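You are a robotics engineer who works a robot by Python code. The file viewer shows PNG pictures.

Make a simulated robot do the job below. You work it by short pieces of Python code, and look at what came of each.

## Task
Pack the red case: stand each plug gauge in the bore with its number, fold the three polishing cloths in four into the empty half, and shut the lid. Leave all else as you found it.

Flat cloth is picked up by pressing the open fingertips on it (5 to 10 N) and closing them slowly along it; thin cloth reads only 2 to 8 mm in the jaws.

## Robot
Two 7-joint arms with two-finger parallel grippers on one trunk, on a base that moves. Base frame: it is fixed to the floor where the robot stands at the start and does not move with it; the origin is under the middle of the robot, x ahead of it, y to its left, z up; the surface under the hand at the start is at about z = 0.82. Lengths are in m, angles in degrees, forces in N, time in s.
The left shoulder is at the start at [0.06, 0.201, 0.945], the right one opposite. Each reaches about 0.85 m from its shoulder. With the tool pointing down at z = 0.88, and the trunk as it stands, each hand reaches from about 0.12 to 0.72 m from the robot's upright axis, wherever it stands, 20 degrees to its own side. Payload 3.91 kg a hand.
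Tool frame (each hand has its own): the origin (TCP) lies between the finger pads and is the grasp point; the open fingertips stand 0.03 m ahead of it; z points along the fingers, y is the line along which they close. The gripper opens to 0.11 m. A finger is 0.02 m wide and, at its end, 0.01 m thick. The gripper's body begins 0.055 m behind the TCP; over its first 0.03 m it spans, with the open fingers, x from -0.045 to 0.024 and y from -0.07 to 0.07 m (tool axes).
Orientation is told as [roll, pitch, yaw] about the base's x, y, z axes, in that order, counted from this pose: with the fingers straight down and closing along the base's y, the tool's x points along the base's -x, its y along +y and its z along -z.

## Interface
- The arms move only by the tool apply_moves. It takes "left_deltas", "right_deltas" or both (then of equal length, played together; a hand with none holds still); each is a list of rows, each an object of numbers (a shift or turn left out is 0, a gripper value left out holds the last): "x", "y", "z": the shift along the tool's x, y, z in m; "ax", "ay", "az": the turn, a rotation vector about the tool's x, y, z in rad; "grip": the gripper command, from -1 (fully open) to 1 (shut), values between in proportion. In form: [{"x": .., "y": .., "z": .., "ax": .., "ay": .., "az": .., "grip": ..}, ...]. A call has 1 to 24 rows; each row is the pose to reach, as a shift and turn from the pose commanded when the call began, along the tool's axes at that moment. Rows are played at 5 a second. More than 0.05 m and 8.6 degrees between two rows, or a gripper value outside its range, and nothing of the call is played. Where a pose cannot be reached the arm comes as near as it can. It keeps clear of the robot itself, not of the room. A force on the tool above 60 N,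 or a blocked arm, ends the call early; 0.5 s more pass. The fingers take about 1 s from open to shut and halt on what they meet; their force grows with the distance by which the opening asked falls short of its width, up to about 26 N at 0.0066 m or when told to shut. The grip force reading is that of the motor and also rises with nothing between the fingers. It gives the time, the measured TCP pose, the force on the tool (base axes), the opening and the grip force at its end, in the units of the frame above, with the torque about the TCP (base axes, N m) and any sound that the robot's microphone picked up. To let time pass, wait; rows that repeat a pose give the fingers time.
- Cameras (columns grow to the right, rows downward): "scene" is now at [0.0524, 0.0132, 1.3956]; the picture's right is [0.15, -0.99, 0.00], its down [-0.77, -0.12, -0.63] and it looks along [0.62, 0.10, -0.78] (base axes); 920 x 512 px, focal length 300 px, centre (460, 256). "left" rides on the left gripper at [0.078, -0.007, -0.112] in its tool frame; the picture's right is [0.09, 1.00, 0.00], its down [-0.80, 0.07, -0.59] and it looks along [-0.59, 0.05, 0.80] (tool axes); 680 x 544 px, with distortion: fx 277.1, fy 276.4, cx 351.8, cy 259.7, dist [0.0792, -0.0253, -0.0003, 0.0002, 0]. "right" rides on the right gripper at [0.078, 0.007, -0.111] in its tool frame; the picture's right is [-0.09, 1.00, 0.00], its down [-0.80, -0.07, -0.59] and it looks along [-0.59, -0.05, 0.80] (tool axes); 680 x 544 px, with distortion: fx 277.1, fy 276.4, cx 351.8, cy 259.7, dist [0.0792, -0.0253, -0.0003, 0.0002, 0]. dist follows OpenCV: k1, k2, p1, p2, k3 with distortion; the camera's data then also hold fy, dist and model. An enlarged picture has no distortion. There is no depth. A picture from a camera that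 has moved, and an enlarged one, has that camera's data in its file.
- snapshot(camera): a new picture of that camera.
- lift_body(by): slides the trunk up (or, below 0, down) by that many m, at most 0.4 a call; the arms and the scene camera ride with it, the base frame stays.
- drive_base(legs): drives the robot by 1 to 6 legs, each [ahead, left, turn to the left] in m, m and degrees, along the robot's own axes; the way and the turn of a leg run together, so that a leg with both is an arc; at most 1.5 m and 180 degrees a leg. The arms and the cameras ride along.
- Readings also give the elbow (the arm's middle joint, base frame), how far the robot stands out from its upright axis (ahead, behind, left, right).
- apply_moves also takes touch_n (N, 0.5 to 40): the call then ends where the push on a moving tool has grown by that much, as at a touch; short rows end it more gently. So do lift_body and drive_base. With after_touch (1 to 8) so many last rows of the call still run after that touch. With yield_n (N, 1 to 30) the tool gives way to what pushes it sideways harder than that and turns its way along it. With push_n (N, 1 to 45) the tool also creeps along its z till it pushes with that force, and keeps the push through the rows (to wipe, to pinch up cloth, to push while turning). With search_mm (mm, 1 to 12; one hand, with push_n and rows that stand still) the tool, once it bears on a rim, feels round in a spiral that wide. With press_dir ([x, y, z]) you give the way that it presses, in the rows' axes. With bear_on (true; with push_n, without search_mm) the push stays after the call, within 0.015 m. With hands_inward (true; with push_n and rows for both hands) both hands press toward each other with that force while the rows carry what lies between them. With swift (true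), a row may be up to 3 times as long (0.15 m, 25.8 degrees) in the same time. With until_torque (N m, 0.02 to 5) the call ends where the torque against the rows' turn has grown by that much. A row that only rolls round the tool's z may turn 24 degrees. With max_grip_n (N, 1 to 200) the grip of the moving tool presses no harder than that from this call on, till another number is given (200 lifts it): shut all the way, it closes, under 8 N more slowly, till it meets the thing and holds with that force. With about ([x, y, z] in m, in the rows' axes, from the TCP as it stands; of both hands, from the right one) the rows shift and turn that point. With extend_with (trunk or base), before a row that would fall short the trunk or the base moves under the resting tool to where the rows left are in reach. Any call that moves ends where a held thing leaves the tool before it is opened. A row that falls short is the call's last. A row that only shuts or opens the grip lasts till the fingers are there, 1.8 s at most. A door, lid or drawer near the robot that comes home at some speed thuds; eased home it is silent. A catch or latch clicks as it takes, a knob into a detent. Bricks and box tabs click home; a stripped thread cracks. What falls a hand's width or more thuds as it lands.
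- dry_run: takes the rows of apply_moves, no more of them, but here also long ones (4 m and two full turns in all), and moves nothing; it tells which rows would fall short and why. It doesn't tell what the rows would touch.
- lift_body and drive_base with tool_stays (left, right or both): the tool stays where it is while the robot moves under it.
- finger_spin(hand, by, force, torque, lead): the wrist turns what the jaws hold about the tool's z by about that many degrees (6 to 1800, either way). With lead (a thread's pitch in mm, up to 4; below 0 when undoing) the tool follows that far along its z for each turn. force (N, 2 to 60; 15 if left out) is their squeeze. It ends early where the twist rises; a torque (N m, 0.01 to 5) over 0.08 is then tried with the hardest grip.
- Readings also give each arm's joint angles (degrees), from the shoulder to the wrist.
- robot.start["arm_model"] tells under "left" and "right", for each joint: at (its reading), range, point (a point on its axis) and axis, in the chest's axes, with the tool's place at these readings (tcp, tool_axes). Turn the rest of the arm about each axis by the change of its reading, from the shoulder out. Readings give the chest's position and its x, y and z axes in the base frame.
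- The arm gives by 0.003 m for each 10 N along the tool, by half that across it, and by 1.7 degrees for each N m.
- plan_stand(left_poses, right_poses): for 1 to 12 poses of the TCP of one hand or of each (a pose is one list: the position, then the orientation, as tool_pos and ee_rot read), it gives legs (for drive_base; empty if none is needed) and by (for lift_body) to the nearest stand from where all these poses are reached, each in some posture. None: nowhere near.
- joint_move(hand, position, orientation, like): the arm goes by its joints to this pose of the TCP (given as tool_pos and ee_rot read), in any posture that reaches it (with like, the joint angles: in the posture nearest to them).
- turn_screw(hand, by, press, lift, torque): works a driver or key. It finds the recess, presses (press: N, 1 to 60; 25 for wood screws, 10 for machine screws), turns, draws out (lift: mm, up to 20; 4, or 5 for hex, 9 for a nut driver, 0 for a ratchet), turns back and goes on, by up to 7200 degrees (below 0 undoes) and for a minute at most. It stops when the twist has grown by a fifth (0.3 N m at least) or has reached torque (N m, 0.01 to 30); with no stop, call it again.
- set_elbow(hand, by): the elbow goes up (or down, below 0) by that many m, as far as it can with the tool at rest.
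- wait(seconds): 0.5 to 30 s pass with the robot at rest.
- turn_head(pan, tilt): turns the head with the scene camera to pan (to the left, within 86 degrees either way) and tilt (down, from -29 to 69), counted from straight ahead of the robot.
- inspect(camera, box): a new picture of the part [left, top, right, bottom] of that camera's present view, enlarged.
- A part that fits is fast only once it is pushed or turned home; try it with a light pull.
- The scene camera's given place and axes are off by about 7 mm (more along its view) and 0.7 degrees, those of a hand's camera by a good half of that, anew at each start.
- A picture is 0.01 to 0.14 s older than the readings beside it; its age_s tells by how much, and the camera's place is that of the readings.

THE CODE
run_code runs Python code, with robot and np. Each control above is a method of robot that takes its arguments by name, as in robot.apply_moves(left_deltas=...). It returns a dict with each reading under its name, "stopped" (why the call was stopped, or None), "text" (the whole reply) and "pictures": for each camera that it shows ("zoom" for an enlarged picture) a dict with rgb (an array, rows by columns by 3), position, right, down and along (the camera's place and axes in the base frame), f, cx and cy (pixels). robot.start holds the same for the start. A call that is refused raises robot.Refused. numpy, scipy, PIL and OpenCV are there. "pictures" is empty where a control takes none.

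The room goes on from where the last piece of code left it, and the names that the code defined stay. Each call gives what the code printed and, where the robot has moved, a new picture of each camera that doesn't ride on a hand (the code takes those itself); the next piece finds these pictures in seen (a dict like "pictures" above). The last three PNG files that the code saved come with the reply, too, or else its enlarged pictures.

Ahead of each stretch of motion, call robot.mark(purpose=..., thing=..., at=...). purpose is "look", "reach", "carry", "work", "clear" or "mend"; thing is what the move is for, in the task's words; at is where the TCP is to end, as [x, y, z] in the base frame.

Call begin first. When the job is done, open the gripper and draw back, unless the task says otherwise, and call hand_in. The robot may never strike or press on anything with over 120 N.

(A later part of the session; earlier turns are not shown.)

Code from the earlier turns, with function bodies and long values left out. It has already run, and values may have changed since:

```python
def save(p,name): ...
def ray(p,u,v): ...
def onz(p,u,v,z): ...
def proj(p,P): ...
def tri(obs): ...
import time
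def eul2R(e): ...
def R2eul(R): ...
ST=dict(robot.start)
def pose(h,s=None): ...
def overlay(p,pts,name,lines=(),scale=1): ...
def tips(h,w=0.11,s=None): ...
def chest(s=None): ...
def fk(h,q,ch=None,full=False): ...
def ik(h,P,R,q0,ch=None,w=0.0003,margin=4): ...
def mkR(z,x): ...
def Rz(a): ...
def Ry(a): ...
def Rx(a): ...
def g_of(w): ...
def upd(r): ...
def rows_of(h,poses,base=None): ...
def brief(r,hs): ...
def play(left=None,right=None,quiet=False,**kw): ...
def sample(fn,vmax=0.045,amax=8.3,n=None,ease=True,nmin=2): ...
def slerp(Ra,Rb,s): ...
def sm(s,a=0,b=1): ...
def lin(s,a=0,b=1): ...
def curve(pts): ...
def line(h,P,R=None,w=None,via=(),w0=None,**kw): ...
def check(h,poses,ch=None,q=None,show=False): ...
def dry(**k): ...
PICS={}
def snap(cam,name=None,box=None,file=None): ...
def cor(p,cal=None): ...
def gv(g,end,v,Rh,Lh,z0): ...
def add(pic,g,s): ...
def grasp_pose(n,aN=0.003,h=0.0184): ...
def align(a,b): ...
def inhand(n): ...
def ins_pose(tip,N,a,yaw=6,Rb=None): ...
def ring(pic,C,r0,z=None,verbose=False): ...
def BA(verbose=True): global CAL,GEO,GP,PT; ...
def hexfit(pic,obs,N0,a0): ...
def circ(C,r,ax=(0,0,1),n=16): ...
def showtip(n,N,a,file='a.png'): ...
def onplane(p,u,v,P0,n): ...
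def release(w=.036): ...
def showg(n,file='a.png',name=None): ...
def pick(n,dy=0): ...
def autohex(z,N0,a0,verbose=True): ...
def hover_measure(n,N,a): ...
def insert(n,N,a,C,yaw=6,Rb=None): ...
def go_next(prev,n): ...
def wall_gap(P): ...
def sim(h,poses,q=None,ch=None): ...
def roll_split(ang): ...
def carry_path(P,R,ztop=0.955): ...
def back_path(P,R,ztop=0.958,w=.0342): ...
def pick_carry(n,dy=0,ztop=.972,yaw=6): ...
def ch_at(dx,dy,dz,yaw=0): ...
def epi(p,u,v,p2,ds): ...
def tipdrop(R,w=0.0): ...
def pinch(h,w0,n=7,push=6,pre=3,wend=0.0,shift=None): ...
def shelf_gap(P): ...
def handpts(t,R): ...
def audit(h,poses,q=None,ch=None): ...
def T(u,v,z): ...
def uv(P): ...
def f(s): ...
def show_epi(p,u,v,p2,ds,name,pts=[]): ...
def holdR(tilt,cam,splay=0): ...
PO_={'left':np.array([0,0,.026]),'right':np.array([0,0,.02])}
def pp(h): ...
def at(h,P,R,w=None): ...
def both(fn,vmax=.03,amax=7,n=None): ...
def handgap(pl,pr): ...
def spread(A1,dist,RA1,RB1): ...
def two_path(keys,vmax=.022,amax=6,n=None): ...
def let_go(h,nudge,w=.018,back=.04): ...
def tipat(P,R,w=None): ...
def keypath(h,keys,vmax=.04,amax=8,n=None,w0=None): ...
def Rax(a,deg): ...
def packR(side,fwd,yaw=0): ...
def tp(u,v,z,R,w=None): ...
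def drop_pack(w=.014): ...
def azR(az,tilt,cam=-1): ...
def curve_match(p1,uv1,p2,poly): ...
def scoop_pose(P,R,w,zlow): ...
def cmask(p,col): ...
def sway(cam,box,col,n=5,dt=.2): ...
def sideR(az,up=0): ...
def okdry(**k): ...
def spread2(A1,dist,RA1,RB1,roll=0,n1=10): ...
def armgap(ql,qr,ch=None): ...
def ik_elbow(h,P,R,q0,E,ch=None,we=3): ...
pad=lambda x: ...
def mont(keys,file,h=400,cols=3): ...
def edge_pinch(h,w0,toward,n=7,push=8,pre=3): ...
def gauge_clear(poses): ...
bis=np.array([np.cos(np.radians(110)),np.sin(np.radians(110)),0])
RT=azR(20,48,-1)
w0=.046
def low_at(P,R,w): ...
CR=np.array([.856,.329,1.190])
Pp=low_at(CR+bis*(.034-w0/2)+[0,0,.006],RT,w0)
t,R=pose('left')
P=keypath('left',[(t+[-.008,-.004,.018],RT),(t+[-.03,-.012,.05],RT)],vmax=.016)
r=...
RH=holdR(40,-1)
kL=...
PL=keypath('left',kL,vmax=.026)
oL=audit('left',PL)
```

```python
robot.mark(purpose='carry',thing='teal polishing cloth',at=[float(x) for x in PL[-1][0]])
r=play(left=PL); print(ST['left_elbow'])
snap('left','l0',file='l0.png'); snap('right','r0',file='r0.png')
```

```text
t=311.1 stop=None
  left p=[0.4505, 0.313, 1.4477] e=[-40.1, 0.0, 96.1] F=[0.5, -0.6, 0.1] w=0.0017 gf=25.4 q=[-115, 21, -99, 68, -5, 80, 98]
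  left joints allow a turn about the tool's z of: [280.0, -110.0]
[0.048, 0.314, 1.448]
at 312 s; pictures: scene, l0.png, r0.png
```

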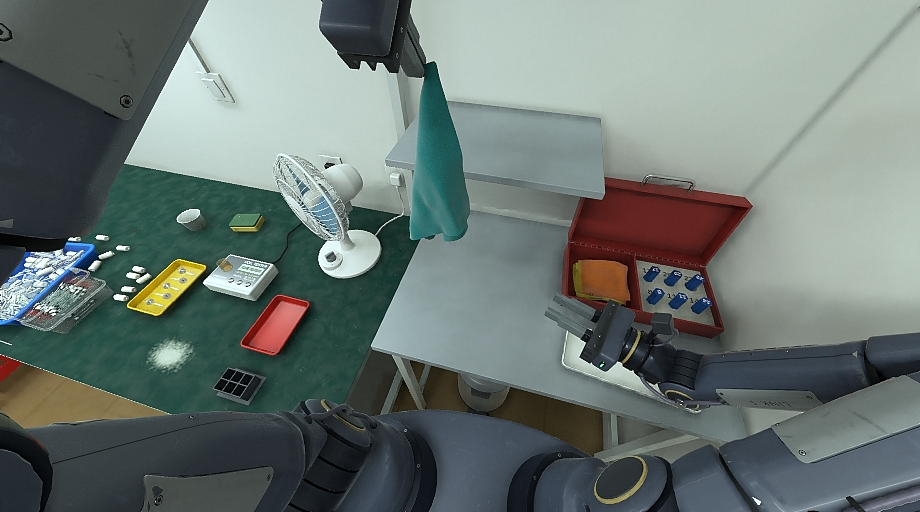

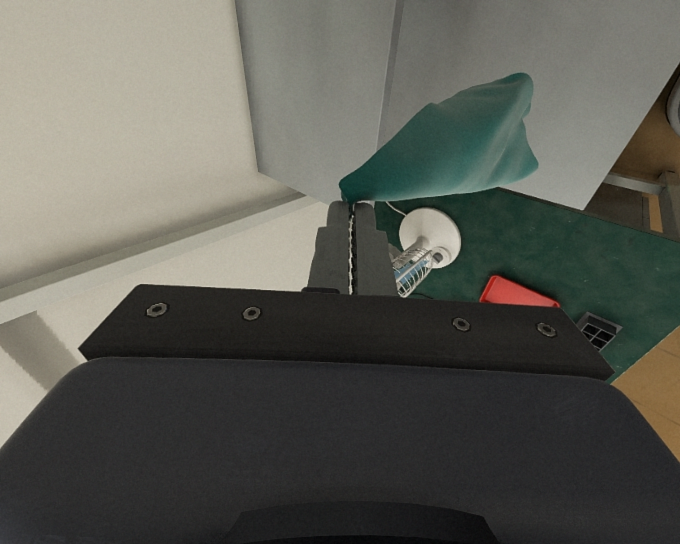

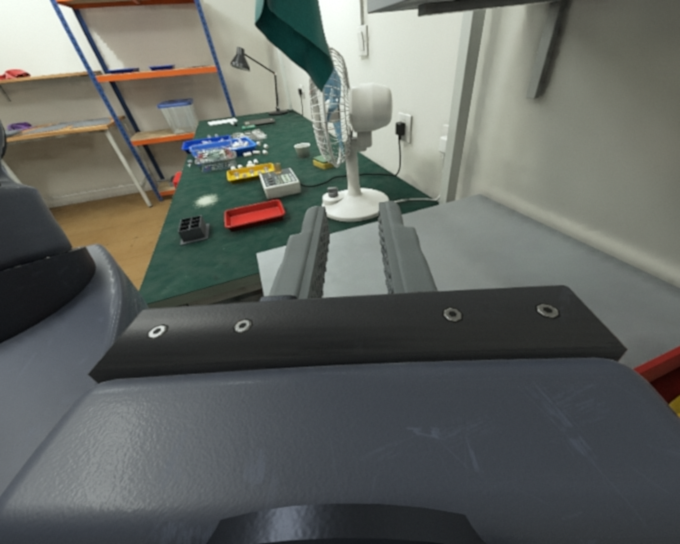

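```python
for k in ['Zh1','Zs5','Zs11','Zc2','Zteal20','s0']: print(k,np.round(PICS[k]['position'],3))
snap('scene','zh_a',[360,50,530,260],file='z0.png'); snap('left','lh_a',[320,40,560,230],file='l1.png'); snap('right','rh_a',[220,0,380,110],file='r1.png')
c,C=chest()
q=ST['right_joint angles']
for d in(.06,.12,.17):
    q,e,a_=ik('right',*pose('right'),q,(c-[0,0,d],C),w=.001); print(d,np.round(q),e,np.round(fk('right',q,(c-[0,0,d],C),True)[2][3],2))
```

```text
Zh1 [0.128 0.132 1.395]
Zs5 [0.129 0.132 1.395]
Zs11 [0.129 0.133 1.395]
Zc2 [0.13  0.132 1.394]
Zteal20 [0.13  0.132 1.565]
s0 [0.13  0.133 1.564]
0.06 [ 41.  16.  14. 139.  81.  70.  18.] 7.183061660723659e-05 [ 0.28 -0.23  1.34]
0.12 [ 39.   2.  16. 138.  82.  73.  33.] 7.496111442131692e-05 [ 0.21 -0.2   1.31]
0.17 [ 38.  -7.  17. 134.  82.  75.  46.] 5.436960518984891e-05 [ 0.16 -0.17  1.27]
at 313 s; pictures: z0.png, l1.png, r1.png
```

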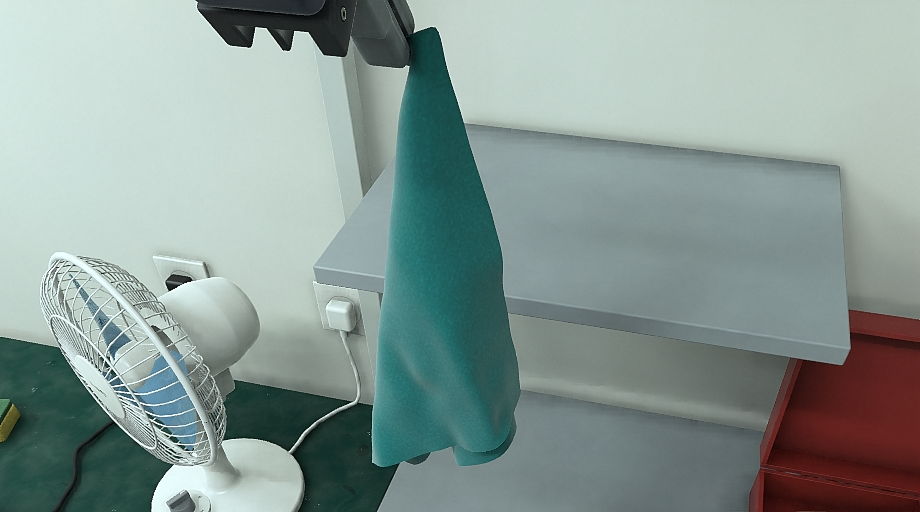

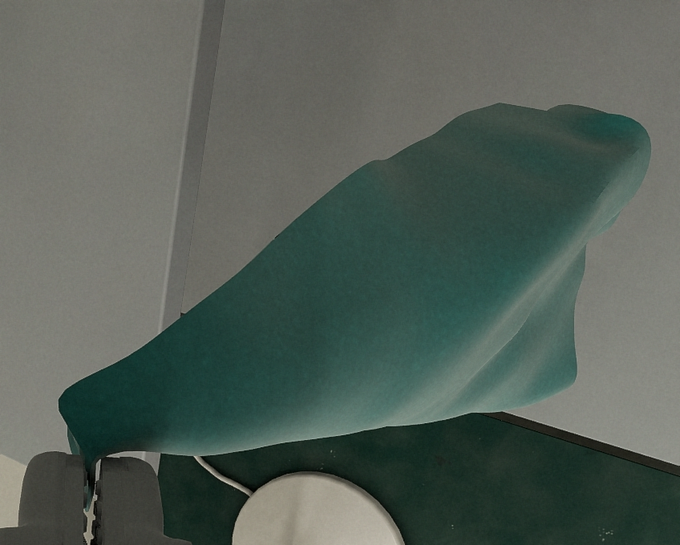

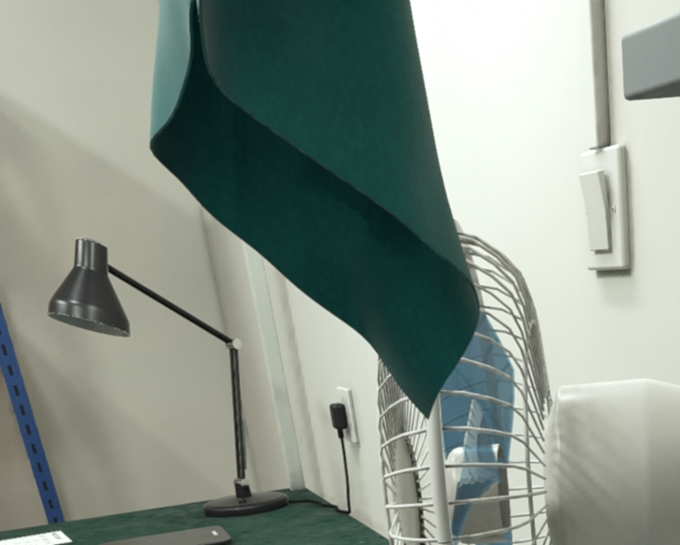

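```python
robot.mark(purpose='carry',thing='teal polishing cloth',at=[float(x) for x in pose('left')[0]-[0,0,.17]])
r=upd(robot.lift_body(by=-0.17,tool_stays='right')); brief(r,['left','right']); print(ST['left_elbow'],ST['right_elbow'])
snap('scene','zh_b',[370,50,530,260],file='z0.png'); snap('right','rh_b',[230,0,420,220],file='r1.png'); snap('right','r0',file='r0.png')
```

```text
t=316.2 stop=None
  left p=[0.4499, 0.313, 1.2789] e=[-40.2, 0.0, 96.0] F=[0.7, -0.2, 0.2] w=0.0017 gf=25.1 q=[-114, 21, -98, 68, -5, 80, 98]
  right p=[0.4495, 0.05, 1.0615] e=[-30.6, 90.0, -135.7] F=[-1.8, 1.4, -3.4] w=0.0276 gf=0.0 q=[39, -8, 18, 134, 81, 75, 47]
[0.049, 0.314, 1.2781] [0.161, -0.1679, 1.268]
at 316 s; pictures: scene, z0.png, r1.png, r0.png
```

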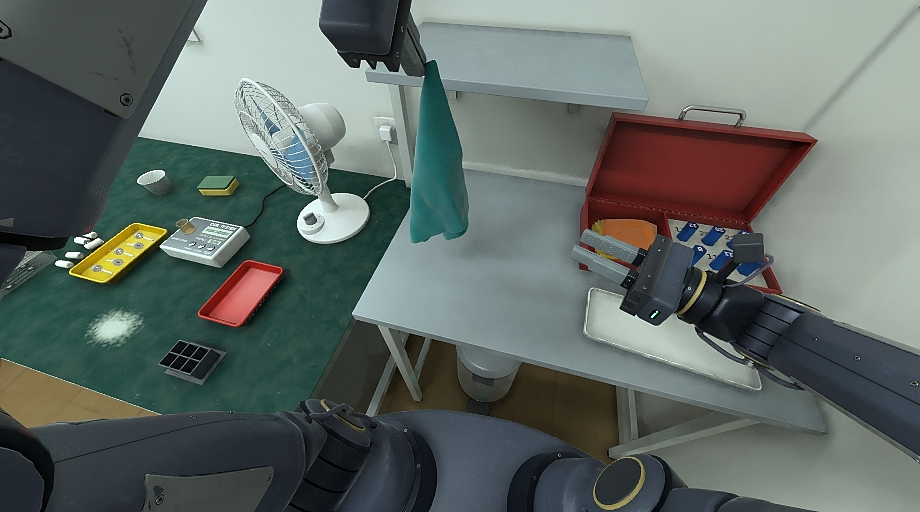

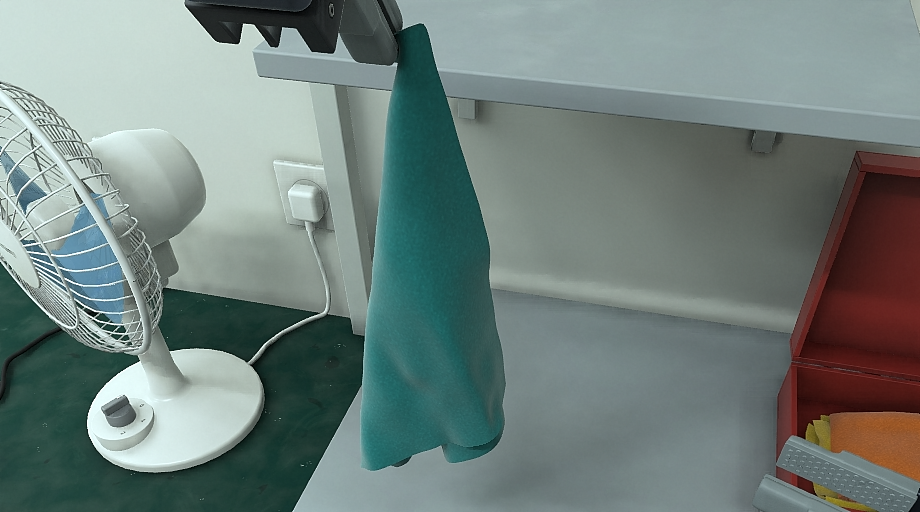

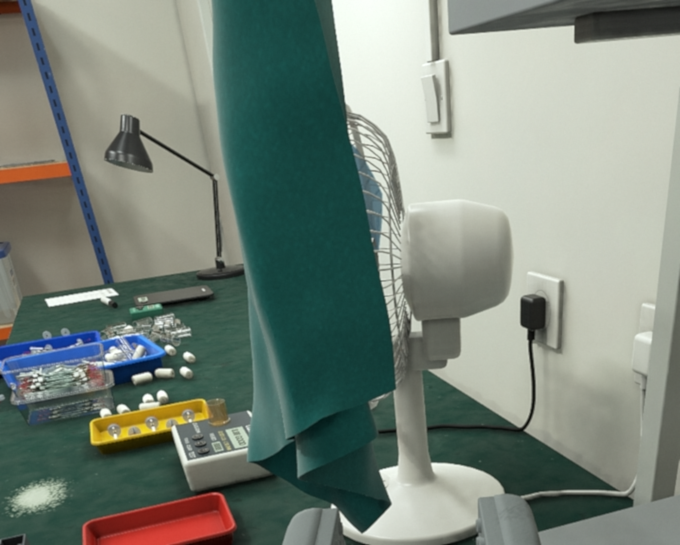

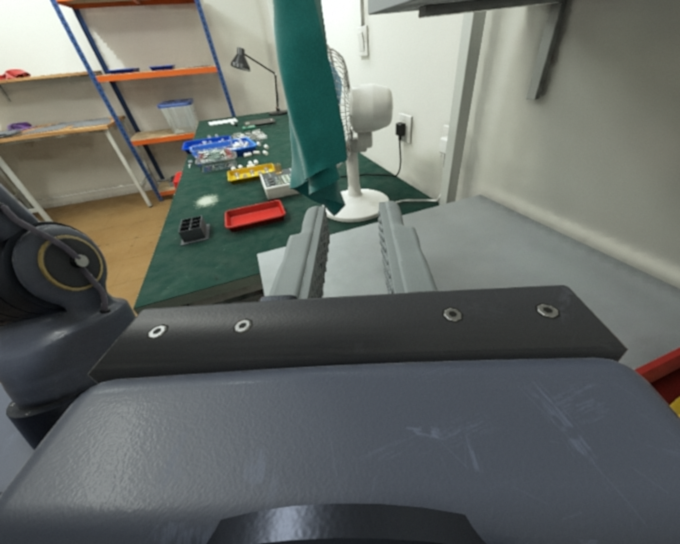

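```python
A0=pp('left'); RA0=pose('left')[1]; A1=np.array([.45,.275,1.225]); B0,RB0=pose('right'); B1=np.array([.47,.085,1.02]); RB1=sideR(98,4)
def f(s): return at('left',A0+(A1-A0)*s,Rz(-100*s)@RA0),(B0+(B1-B0)*s,slerp(RB0,RB1,s))
PL,PR=both(f,vmax=.03,amax=7)
oL=audit('left',PL); oR=audit('right',PR)
for a in oL[::3]: print('L',np.round(a[0]),np.round(a[3][3],2),np.round(a[3][5],2))
print(okdry(left=PL,right=PR))
rb=cor(PICS['rh_b']); o_,d_=ray(rb,394,392); print([ (np.round(o_+d_*k,3),round(float(np.linalg.norm(o_+d_*k-A0)),3)) for k in(.3,.33,.36,.39,.42)],A0)
```

```text
left n 16 err 0.0451 13.2 shelf arm 0.230 hand 0.121 body z 1.241 step 6 end q [-125.  -14.  -90.   73.    7.   92.   23.] elbow [0.11 0.5  1.23] wrist [0.38 0.44 1.37]
right n 16 err 0.0000 0.0 shelf arm 0.216 hand 0.164 body z 0.967 step 2 end q [ 33.  18.  22. 120.  68.  79.  43.] elbow [ 0.3  -0.22  1.22] wrist [ 0.5  -0.12  1.01]
L [-115.   19.  -98.   69.   -5.   80.   95.] [0.05 0.33 1.28] [0.32 0.31 1.43]
L [-124.    8.  -99.   70.   -5.   80.   81.] [0.05 0.39 1.27] [0.32 0.35 1.43]
L [-125.   -4.  -90.   68.   -7.   84.   68.] [0.08 0.45 1.25] [0.34 0.39 1.42]
L [-125.   -9.  -90.   69.   -1.   86.   50.] [0.09 0.47 1.24] [0.36 0.42 1.4 ]
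L [-125.  -13.  -90.   71.    5.   89.   34.] [0.1  0.49 1.23] [0.37 0.44 1.38]
L [-125.  -14.  -90.   73.    7.   92.   23.] [0.11 0.5  1.23] [0.38 0.44 1.37]
True
[(array([0.488, 0.222, 1.049]), 0.23), (array([0.495, 0.25 , 1.04 ]), 0.23), (array([0.501, 0.278, 1.031]), 0.233), (array([0.507, 0.306, 1.022]), 0.241), (array([0.513, 0.334, 1.014]), 0.252)] [0.4664 0.3107 1.2598]
at 316 s; pictures: scene
```

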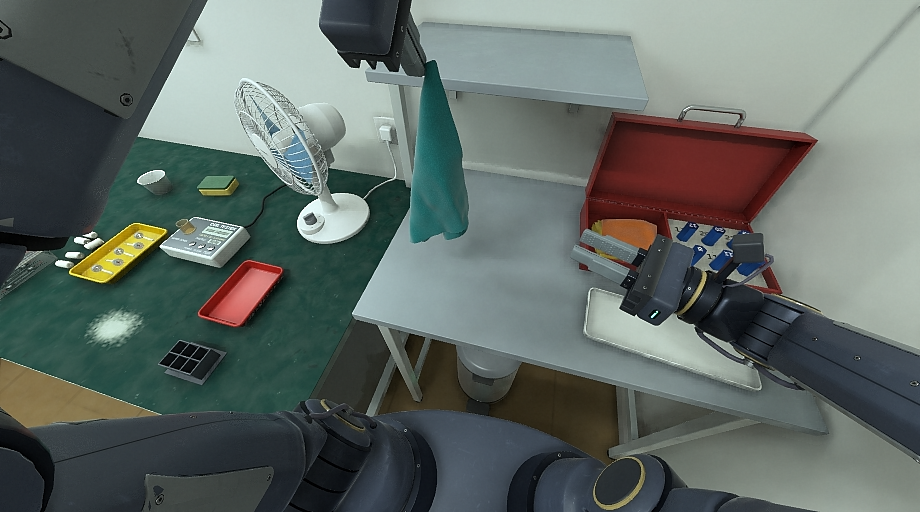

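```python
A1=np.array([.46,.265,1.22]); B1=np.array([.475,.08,1.015])
def f(s): return at('left',A0+(A1-A0)*s+np.array([.02,0,0])*np.sin(np.pi*s),Rz(-100*s)@holdR(40-14*lin(s,0,.6),-1)),(B0+(B1-B0)*s,slerp(RB0,RB1,s))
PL,PR=both(f,vmax=.03,amax=7)
oL=audit('left',PL); oR=audit('right',PR)
for a in oL[::2]: print('L',np.round(a[0]),np.round(a[3][3],2),np.round(a[3][5],2))
print(okdry(left=PL,right=PR))
```

```text
left n 16 err 0.0094 4.1 shelf arm 0.221 hand 0.124 body z 1.261 step 23 end q [-14.  21.  23.  48.   0. 111.  21.] elbow [0.19 0.42 1.25] wrist [0.45 0.37 1.42]
right n 16 err 0.0000 0.0 shelf arm 0.219 hand 0.164 body z 0.962 step 2 end q [ 34.  20.  21. 119.  67.  80.  43.] elbow [ 0.31 -0.22  1.22] wrist [ 0.5  -0.12  1.  ]
L [-112.   19.  -95.   67.   -4.   81.   95.] [0.05 0.32 1.28] [0.32 0.31 1.44]
L [-101.   16.  -85.   63.    2.   85.   82.] [0.07 0.34 1.28] [0.34 0.33 1.44]
L [-85.  17. -75.  59.  11.  91.  66.] [0.1  0.34 1.28] [0.37 0.35 1.44]
L [-72.  20. -68.  53.  20.  99.  52.] [0.13 0.33 1.28] [0.4  0.36 1.44]
L [-62.  24. -62.  47.  25. 107.  39.] [0.16 0.32 1.28] [0.42 0.37 1.44]
L [-53.  23. -48.  44.  23. 111.  30.] [0.18 0.34 1.27] [0.44 0.37 1.44]
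L [-29.  20.  -3.  45.   7. 111.  28.] [0.19 0.39 1.26] [0.45 0.37 1.43]
L [-16.  21.  20.  47.   1. 111.  23.] [0.19 0.42 1.25] [0.45 0.37 1.42]
DRY: left hand would fall short: row 15, 16 (row 15: joint 6 at its end (1 is at the shoulder); short by 0.003 m and 5.0 degrees; the last pose is in reach with the trunk moved by 0.05 m; with extend_with the robot looks for a place from which the rows are in reach)
False
at 316 s; pictures: scene
```

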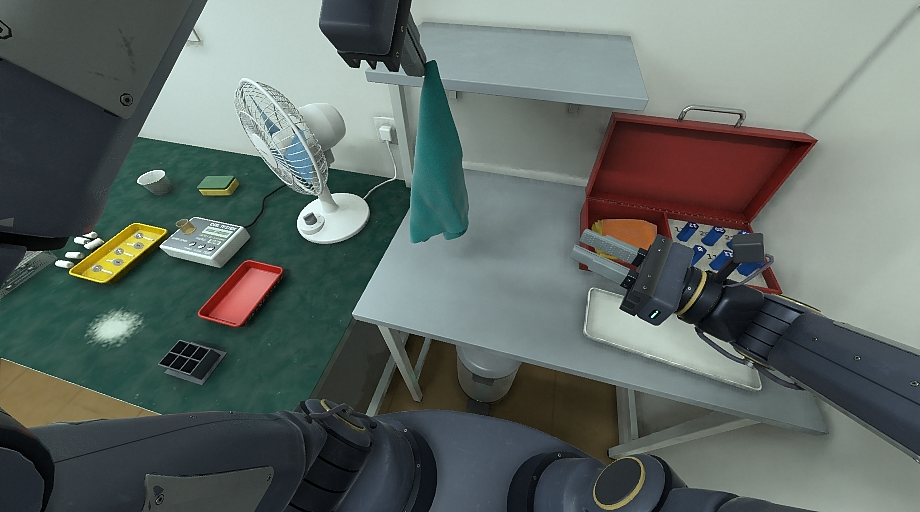

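```python
for A1,tl,bow in [(np.array([.46,.265,1.195]),34,.03),(np.array([.455,.25,1.2]),38,.04),(np.array([.465,.25,1.19]),40,.04)]:
    B1=np.array([.478,A1[1]-.18,A1[2]-.205])
    def f(s): return at('left',A0+(A1-A0)*s+np.array([bow,-.01,0])*np.sin(np.pi*s),Rz(-100*s)@holdR(40+(tl-40)*lin(s,0,.6),-1)),(B0+(B1-B0)*s,slerp(RB0,RB1,s))
    PL,PR=both(f,vmax=.03,amax=7)
    oL=audit('left',PL); print([np.round(a[0][:3]).astype(int).tolist() for a in oL[::2]]); print(okdry(left=PL,right=PR))
```

```text
left n 16 err 0.0006 0.3 shelf arm 0.185 hand 0.107 body z 1.222 step 18 end q [-29.  20. -12.  52.  21. 111.  10.] elbow [0.18 0.39 1.26] wrist [0.47 0.39 1.39]
[[-112, 19, -96], [-105, 15, -87], [-92, 15, -77], [-78, 17, -70], [-68, 19, -64], [-60, 21, -59], [-54, 23, -55], [-38, 21, -27]]
True
left n 16 err 0.0003 0.1 shelf arm 0.184 hand 0.112 body z 1.220 step 12 end q [-40.  20. -29.  55.  30. 111.   8.] elbow [0.18 0.37 1.27] wrist [0.47 0.39 1.38]
[[-112, 19, -96], [-105, 15, -87], [-92, 14, -77], [-79, 16, -69], [-68, 18, -63], [-60, 20, -58], [-55, 22, -54], [-46, 21, -40]]
True
left n 16 err 0.0002 0.1 shelf arm 0.166 hand 0.099 body z 1.206 step 8 end q [-43.  23. -39.  56.  36. 111.   4.] elbow [0.18 0.36 1.27] wrist [0.48 0.4  1.37]
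[[-113, 19, -96], [-106, 14, -87], [-93, 14, -77], [-80, 15, -70], [-68, 18, -63], [-60, 20, -58], [-53, 22, -54], [-48, 24, -47]]
True
at 316 s; pictures: scene
```

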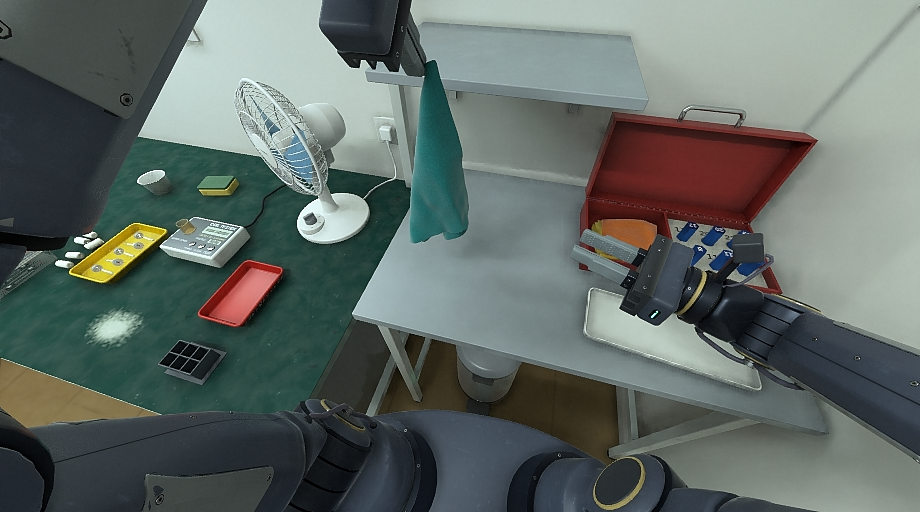

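```python
A1,tl,bow=np.array([.455,.25,1.2]),38,.035; B1=np.array([.47,.07,.995])
def f(s): return at('left',A0+(A1-A0)*s+np.array([bow,-.01,0])*np.sin(np.pi*s),Rz(-100*s)@holdR(40+(tl-40)*lin(s,0,.6),-1)),(B0+(B1-B0)*s,slerp(RB0,RB1,s))
PL,PR=both(f,vmax=.03,amax=6.5)
robot.mark(purpose='reach',thing='teal polishing cloth',at=[float(x) for x in B1])
if okdry(left=PL,right=PR): r=play(left=PL,right=PR)
print(ST['left_elbow'],ST['right_elbow'])
time.sleep(1.5)
snap('scene','zh_c',[400,90,560,290],file='z0.png'); snap('right','rh_c',[240,0,440,220],file='r1.png'); snap('left','l0',file='l0.png')
```

```text
t=320.4 stop=None
  left p=[0.461, 0.2657, 1.2198] e=[-38.3, 0.3, -3.6] F=[0.4, -0.3, 0.4] w=0.0017 gf=25.4 q=[-51, 24, -50, 55, 39, 114, 3]
  right p=[0.4703, 0.0696, 0.9933] e=[-175.2, 86.1, 102.8] F=[-1.8, 1.4, -4.1] w=0.0276 gf=0.0 q=[35, 21, 19, 120, 65, 81, 39]
  left joints allow a turn about the tool's z of: [180.0, -170.0] | right joints allow a turn about the tool's z of: [130.0, -320.0]
[0.18, 0.343, 1.272] [0.315, -0.225, 1.216]
at 321 s; pictures: scene, z0.png, r1.png, l0.png
```

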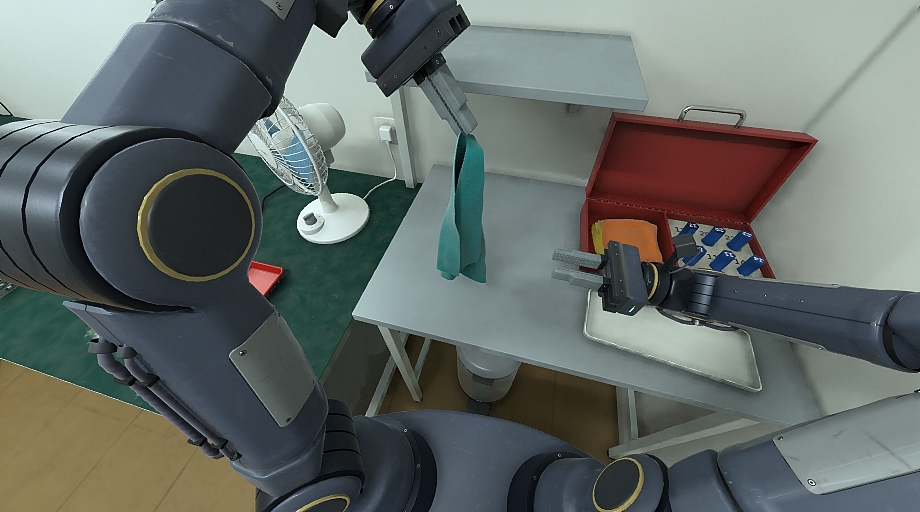

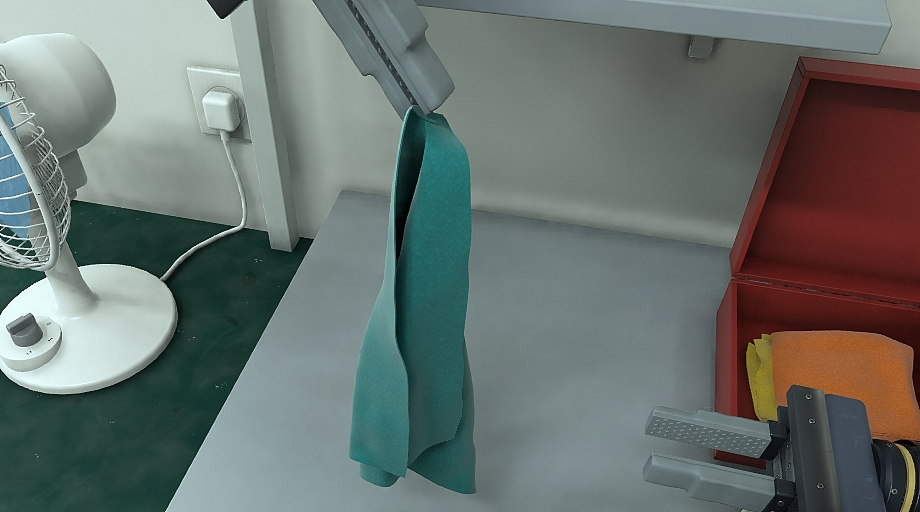

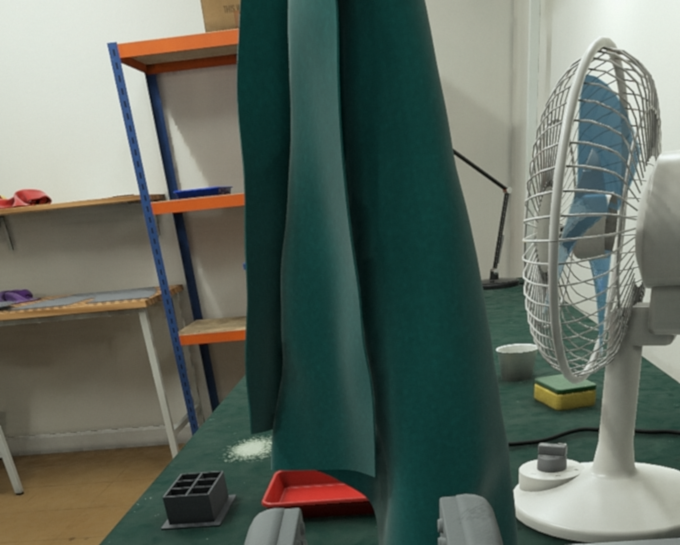

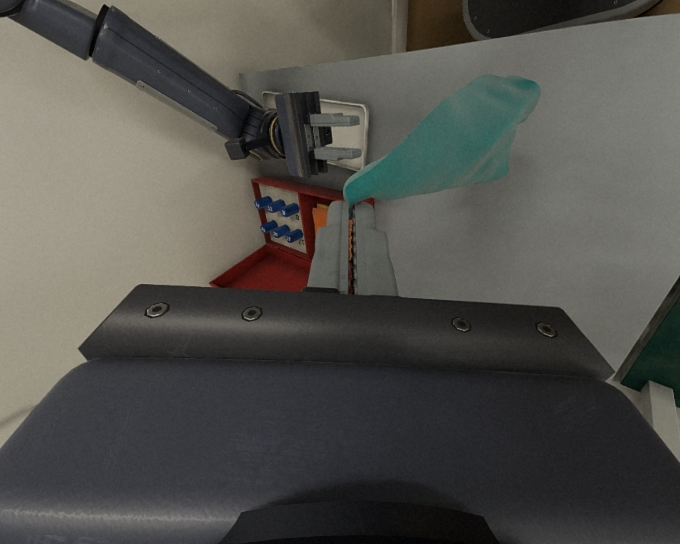

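```python
sway('scene',[420,220,500,290],'teal') if False else None
snap('scene','zh_d',[425,215,505,290],file='z0.png'); snap('right','rh_d',[285,110,400,215],file='r1.png'); snap('right','r0',file='r0.png')
```

```text
at 321 s; pictures: z0.png, r1.png, r0.png
```

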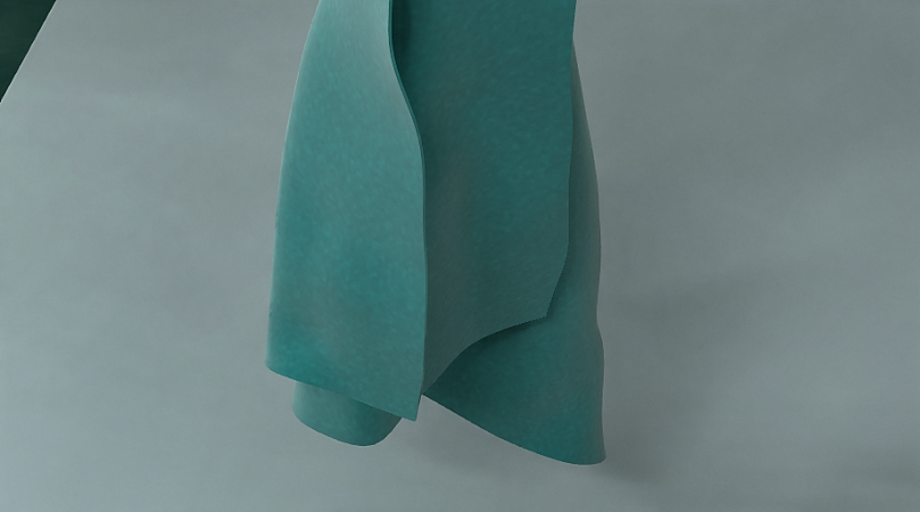

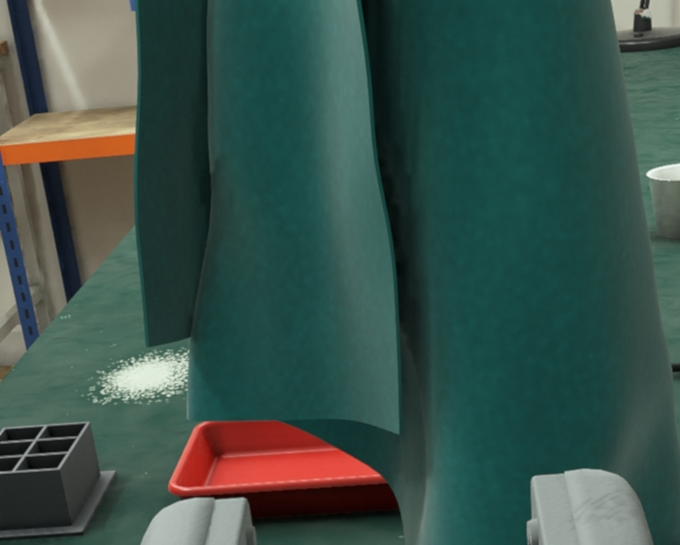

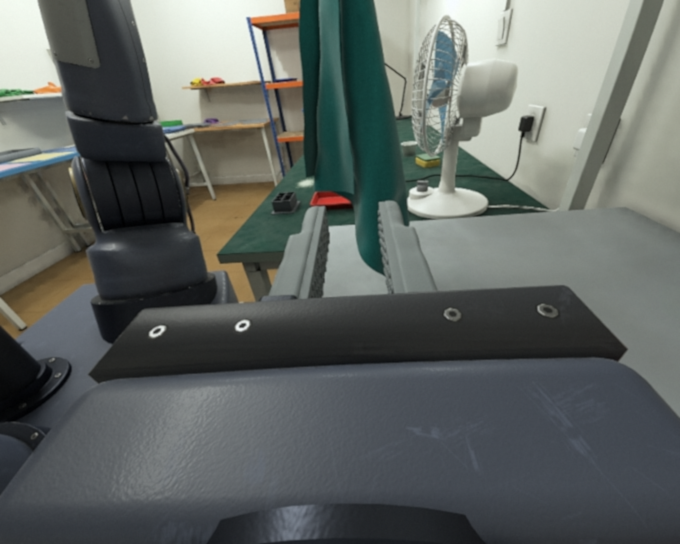

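```python
zd=cor(PICS['zh_d']); rd=cor(PICS['rh_d']); A=pp('left')
for nm,a,b in [('outer',(415,420),(147,346)),('mid',(546,317),(399,435))]:
    P_,e=tri([(zd,*a),(rd,*b)]); print(nm,np.round(P_,4),e,np.linalg.norm(P_-A))
```

```text
outer [0.3956 0.2385 0.981 ] [array([0.2, 1.7]), array([ 1.5, -1.5])] 0.22769886756307783
mid [0.4473 0.2222 0.9666] [array([0.1, 1.1]), array([ 1.1, -1.1])] 0.23542115020355334
at 321 s; pictures: none, as the robot has not moved
```

```python
for px in [(165,343),(188,338)]:
    P_,e=curve_match(rd,px,zd,[(415,420),(340,395),(275,373),(267,362)]); print('outer bottom',np.round(P_,4),e)
for px in [(144,300),(137,230),(140,100)]:
    P_,e=curve_match(rd,px,zd,[(415,420),(422,395),(427,300),(423,160),(410,105),(395,60),(392,0)]); print('outer side',np.round(P_,4),e)
for px in [(340,420),(270,419),(200,418),(189,416)]:
    P_,e=curve_match(rd,px,zd,[(546,317),(500,328),(470,343),(445,368),(425,393)]); print('mid bottom',np.round(P_,4),e)
for z in(.975,.97,.965): print(np.round(onz(zd,270,370,z),4))
```

```text
outer bottom [0.3971 0.2441 0.9795] 0.4
outer bottom [0.3987 0.2549 0.9773] 0.5
outer side [0.3966 0.2374 0.9899] 0.5
outer side [0.3977 0.237  1.003 ] 0.6
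outer side [0.4022 0.2378 1.0252] 0.5
mid bottom [0.4324 0.2392 0.964 ] 0.5
mid bottom [0.4168 0.2439 0.9631] 0.3
mid bottom [0.4039 0.2378 0.9659] 38.6
mid bottom [0.402  0.2369 0.9667] 43.9
[0.4012 0.2797 0.975 ]
[0.4044 0.2815 0.97  ]
[0.4077 0.2833 0.965 ]
at 321 s; pictures: none, as the robot has not moved
```

```python
RG=sideR(89,6); G=np.array([.3925,.2555,.9935])  # fingertip middle at the grasp
Gt=G-RG[:,2]*.03; pre=Gt-RG[:,2]*.036
PR=keypath('right',[(np.array([.425,.125,.987]),slerp(pose('right')[1],RG,.6),.028),(pre-RG[:,2]*.015,RG,.028),(pre,RG,.028)],vmax=.024)
audit('right',PR)
robot.mark(purpose='reach',thing='teal polishing cloth',at=[float(x) for x in Gt])
if okdry(right=PR+[(Gt,RG)]): r=play(right=PR)
snap('scene','zh_e',[425,215,545,310],file='z0.png'); snap('right','rh_e',[270,100,440,250],file='r1.png')
```

```text
right n 8 err 0.0000 0.0 shelf arm 0.244 hand 0.192 body z 0.928 step 7 end q [ 19.  25.  29. 141. 104.  60.   8.] elbow [ 0.34 -0.2   1.22] wrist [ 0.39 -0.01  0.97]
t=324.0 stop=None
  right p=[0.3923, 0.1889, 0.9869] e=[-179.1, 84.0, 90.1] F=[-1.5, 1.2, -4.1] w=0.0276 gf=0.1 q=[22, 25, 31, 141, 103, 60, 9]
  right joints allow a turn about the tool's z of: [240.0, -180.0]
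at 324 s; pictures: scene, z0.png, r1.png
```

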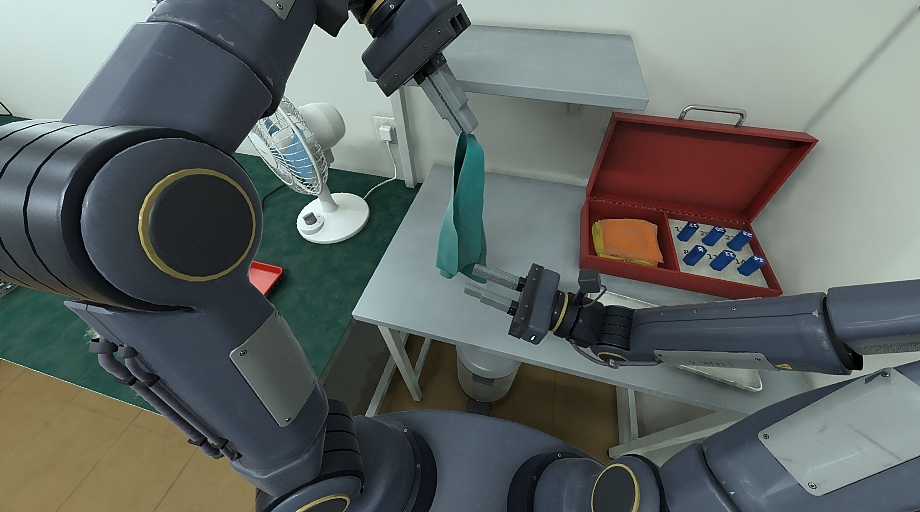

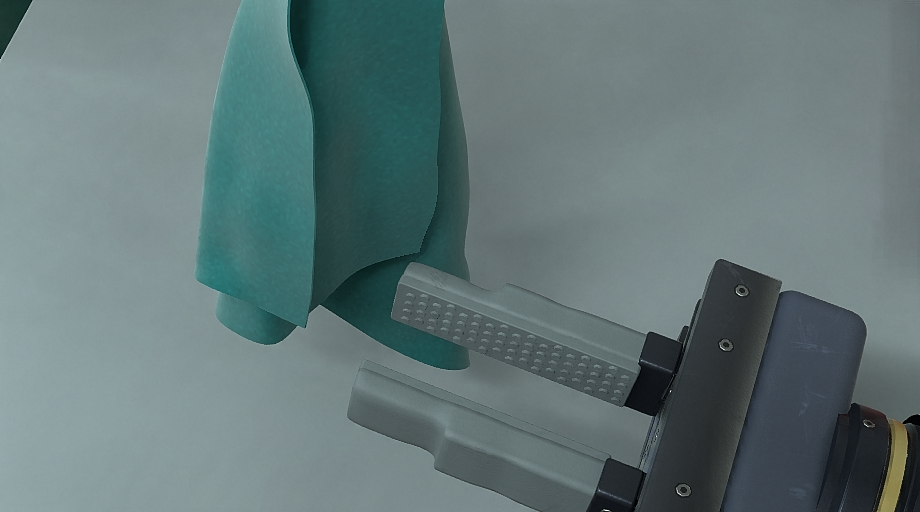

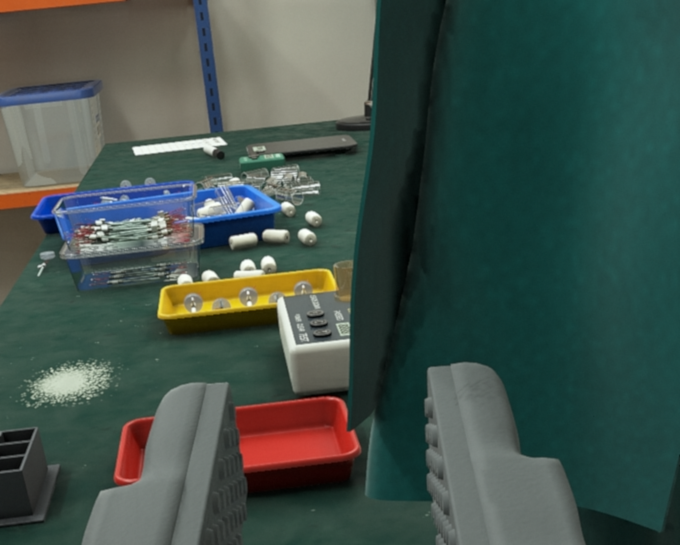

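```python
ze=cor(PICS['zh_e']); re_=cor(PICS['rh_e']); t,R=pose('right')
P_,e=tri([(ze,305,327),(re_,350,431)]); print(np.round(P_,4),e,'tool',np.round(R.T@(P_-t),4))
for px in [(349,370),(352,290),(364,200)]:
    Q,e=curve_match(re_,px,ze,[(305,327),(309,305),(314,240),(313,120),(300,75),(290,40)]); print('side',np.round(Q,4),e,np.round(R.T@(Q-t),4))
for px in [(374,412),(385,370)]:
    Q,e=curve_match(re_,px,ze,[(305,327),(250,305),(200,282)]); print('bottom',np.round(Q,4),e,np.round(R.T@(Q-t),4))
for z in(.965,.962,.958): Q=onz(re_,366,497,z); print('fold',np.round(Q,4),np.round(R.T@(Q-t),4))
print('pads',[np.round(proj(re_,t+R@[.0095,s*.0138,.03])) for s in(-1,1)], 'scene',[np.round(proj(ze,t+R@[.0095,s*.0138,.03])) for s in(-1,1)])
```

```text
[0.3958 0.2428 0.9799] [array([-0. ,  1.4]), array([ 1.8, -1.6])] tool [-0.0126  0.0028  0.0529]
side [0.3961 0.2418 0.9912] 0.7 [-0.0013  0.0031  0.0531]
side [0.3976 0.2412 1.0049] 0.3 [0.0125 0.0045 0.0539]
side [0.4004 0.2411 1.0189] 0.8 [0.0263 0.0074 0.0554]
bottom [0.4003 0.2602 0.9761] 0.2 [-0.0182  0.007   0.0699]
bottom [0.4035 0.2813 0.9772] 2.9 [-0.0193  0.0099  0.091 ]
fold [0.3975 0.2457 0.965 ] [-0.0277  0.0044  0.0543]
fold [0.3975 0.2519 0.962 ] [-0.0314  0.0044  0.0601]
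fold [0.3975 0.2602 0.958 ] [-0.0362  0.0043  0.068 ]
pads [array([233., 378.]), array([419., 364.])] scene [array([363., 360.]), array([396., 288.])]
at 324 s; pictures: none, as the robot has not moved
```

```python
t,R=pose('right'); Gt=t+R@[0.0,0,.042]
r=play(right=line('right',Gt,RG,vmax=.012))
time.sleep(.6)
snap('scene','zh_f',[425,215,545,310],file='z0.png'); snap('right','rh_f',[270,100,440,250],file='r1.png')
```

```text
t=325.6 stop=None
  right p=[0.3924, 0.2314, 0.9911] e=[178.6, 83.9, 87.5] F=[-1.7, 1.4, -4.1] w=0.0276 gf=0.1 q=[13, 30, 33, 138, 114, 55, 3]
  right joints allow a turn about the tool's z of: [240.0, -180.0]
at 326 s; pictures: scene, z0.png, r1.png
```

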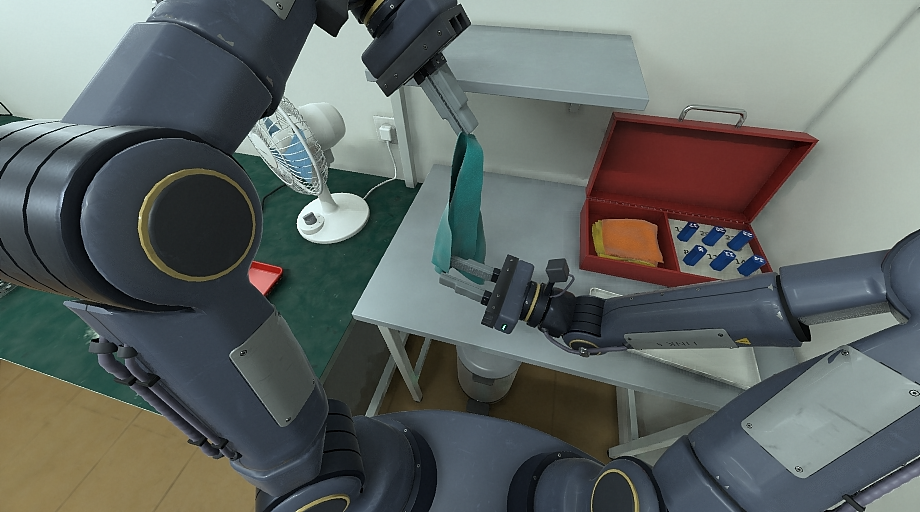

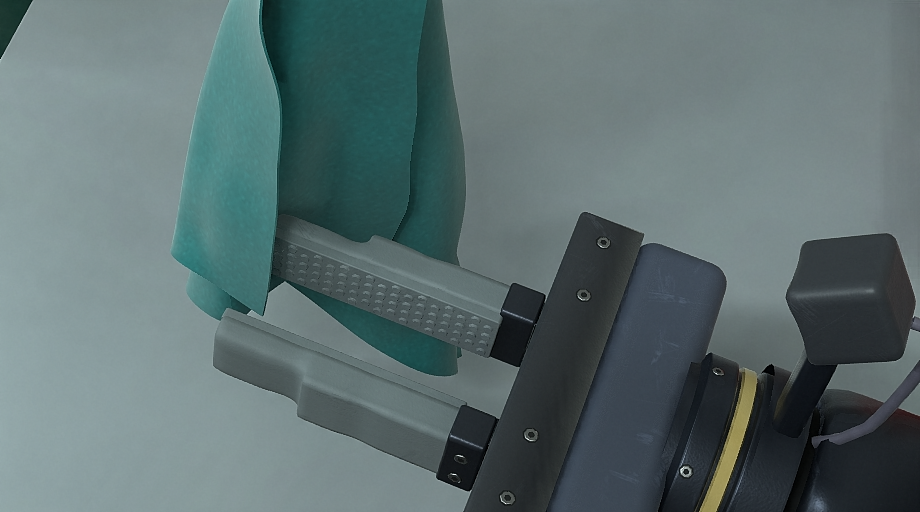

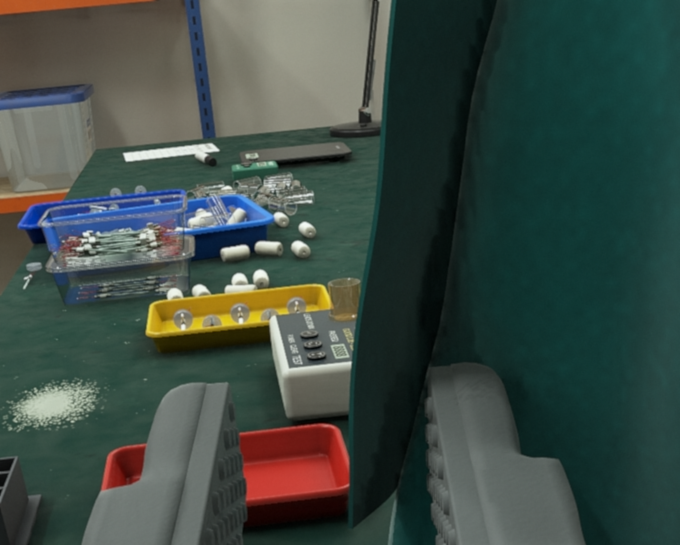

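```python
ze=cor(PICS['zh_f']); re_=cor(PICS['rh_f']); t,R=pose('right')
P_,e=tri([(ze,264,316),(re_,353,528)]); print(np.round(P_,4),e,'tool',np.round(R.T@(P_-t),4))
for px in [(353,430),(363,310)]:
    Q,e=curve_match(re_,px,ze,[(264,316),(270,285),(279,215),(282,120),(270,60)]); print('side',np.round(Q,4),e,np.round(R.T@(Q-t),4))
```

```text
[0.3957 0.2565 0.9796] [array([0.1, 0.8]), array([ 1. , -0.9])] tool [-0.0141  0.0028  0.0237]
side [0.3966 0.2542 0.9967] 0.6 [0.0031 0.0038 0.0233]
side [0.3991 0.2528 1.0145] 0.7 [0.021  0.0063 0.0239]
at 326 s; pictures: none, as the robot has not moved
```

```python
t,R=pose('right'); Gt=t+R@[-.003,0.002,.024]
r=play(right=line('right',Gt,RG,vmax=.011))
time.sleep(.6)
snap('scene','zh_f',[415,210,535,305],file='z0.png'); snap('right','rh_f',[270,110,440,270],file='r1.png')
```

```text
t=327.3 stop=None
  right p=[0.3943, 0.2552, 0.9907] e=[178.4, 83.9, 87.3] F=[-1.8, 1.2, -4.0] w=0.0276 gf=0.0 q=[9, 33, 34, 136, 119, 54, 0]
  right joints allow a turn about the tool's z of: [240.0, -180.0]
at 328 s; pictures: scene, z0.png, r1.png
```

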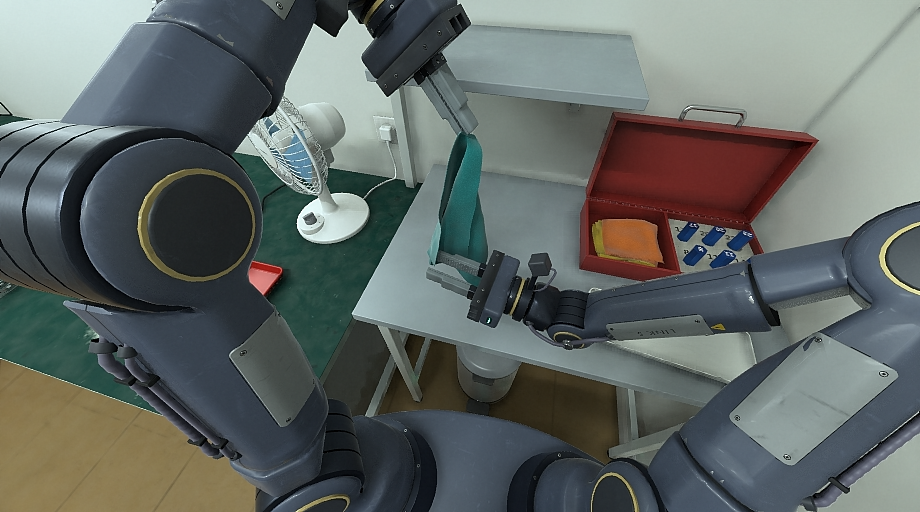

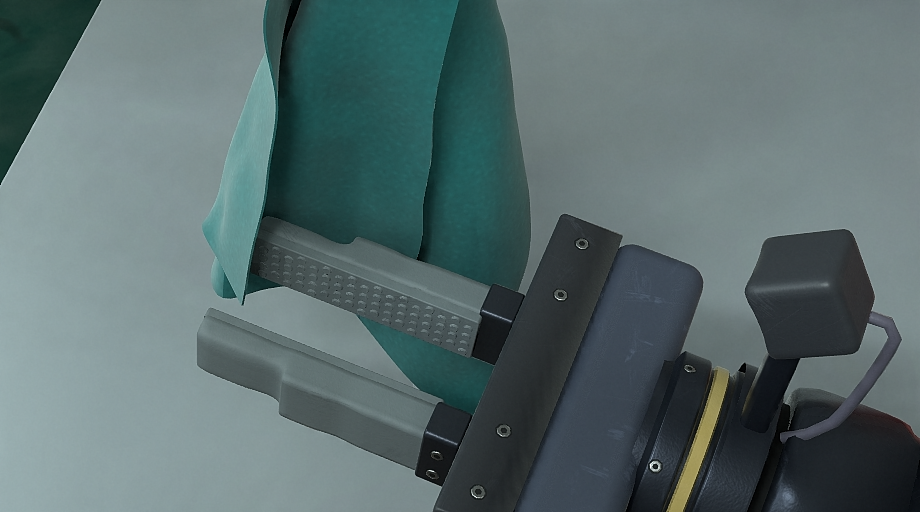

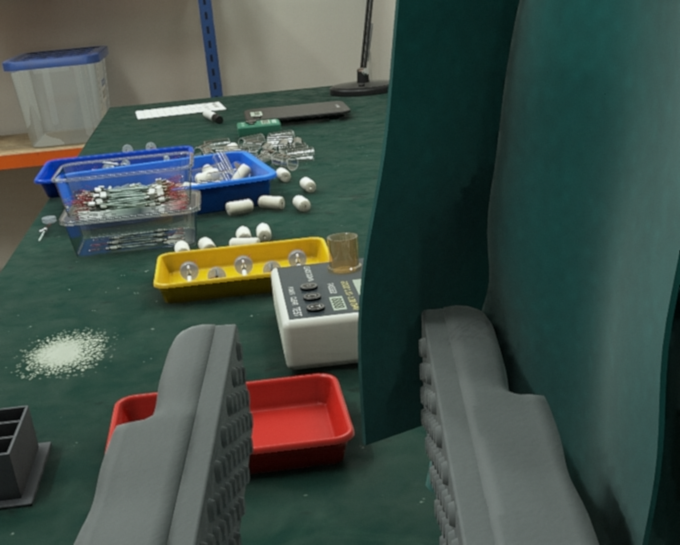

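```python
ze=cor(PICS['zh_f']); re_=cor(PICS['rh_f']); t,R=pose('right')
P_,e=tri([(ze,244,304),(re_,367,444)]); print(np.round(P_,4),e,'tool',np.round(R.T@(P_-t),4))
for px in [(361,370),(364,290),(381,180)]:
    Q,e=curve_match(re_,px,ze,[(244,304),(252,262),(263,215),(272,150),(276,90),(267,45)]); print('side',np.round(Q,4),e,np.round(R.T@(Q-t),4))
for px in [(395,434),(421,426)]:
    Q,e=curve_match(re_,px,ze,[(244,304),(222,268),(202,232)]); print('bottom',np.round(Q,4),e,np.round(R.T@(Q-t),4))
for z in(.977,.972): Q=onz(ze,202,232,z); print(np.round(Q,4),np.round(R.T@(Q-t),4))
```

```text
[0.4005 0.2836 0.9804] [array([-0.1,  1.3]), array([ 1.7, -1.7])] tool [-0.0133  0.0056  0.0272]
side [0.4    0.2806 0.9947] 0.4 [0.0013 0.0052 0.0258]
side [0.4012 0.2781 1.0085] 0.8 [0.0152 0.0065 0.0248]
side [0.4044 0.2755 1.0247] 0.9 [0.0316 0.0098 0.024 ]
bottom [0.4052 0.2884 0.9792] 0.2 [-0.015   0.0103  0.032 ]
bottom [0.4102 0.2935 0.9779] 0.2 [-0.0168  0.0151  0.0371]
[0.4253 0.3099 0.977 ] [-0.0196  0.0298  0.0535]
[0.4288 0.3121 0.972 ] [-0.0248  0.0333  0.0552]
at 328 s; pictures: none, as the robot has not moved
```

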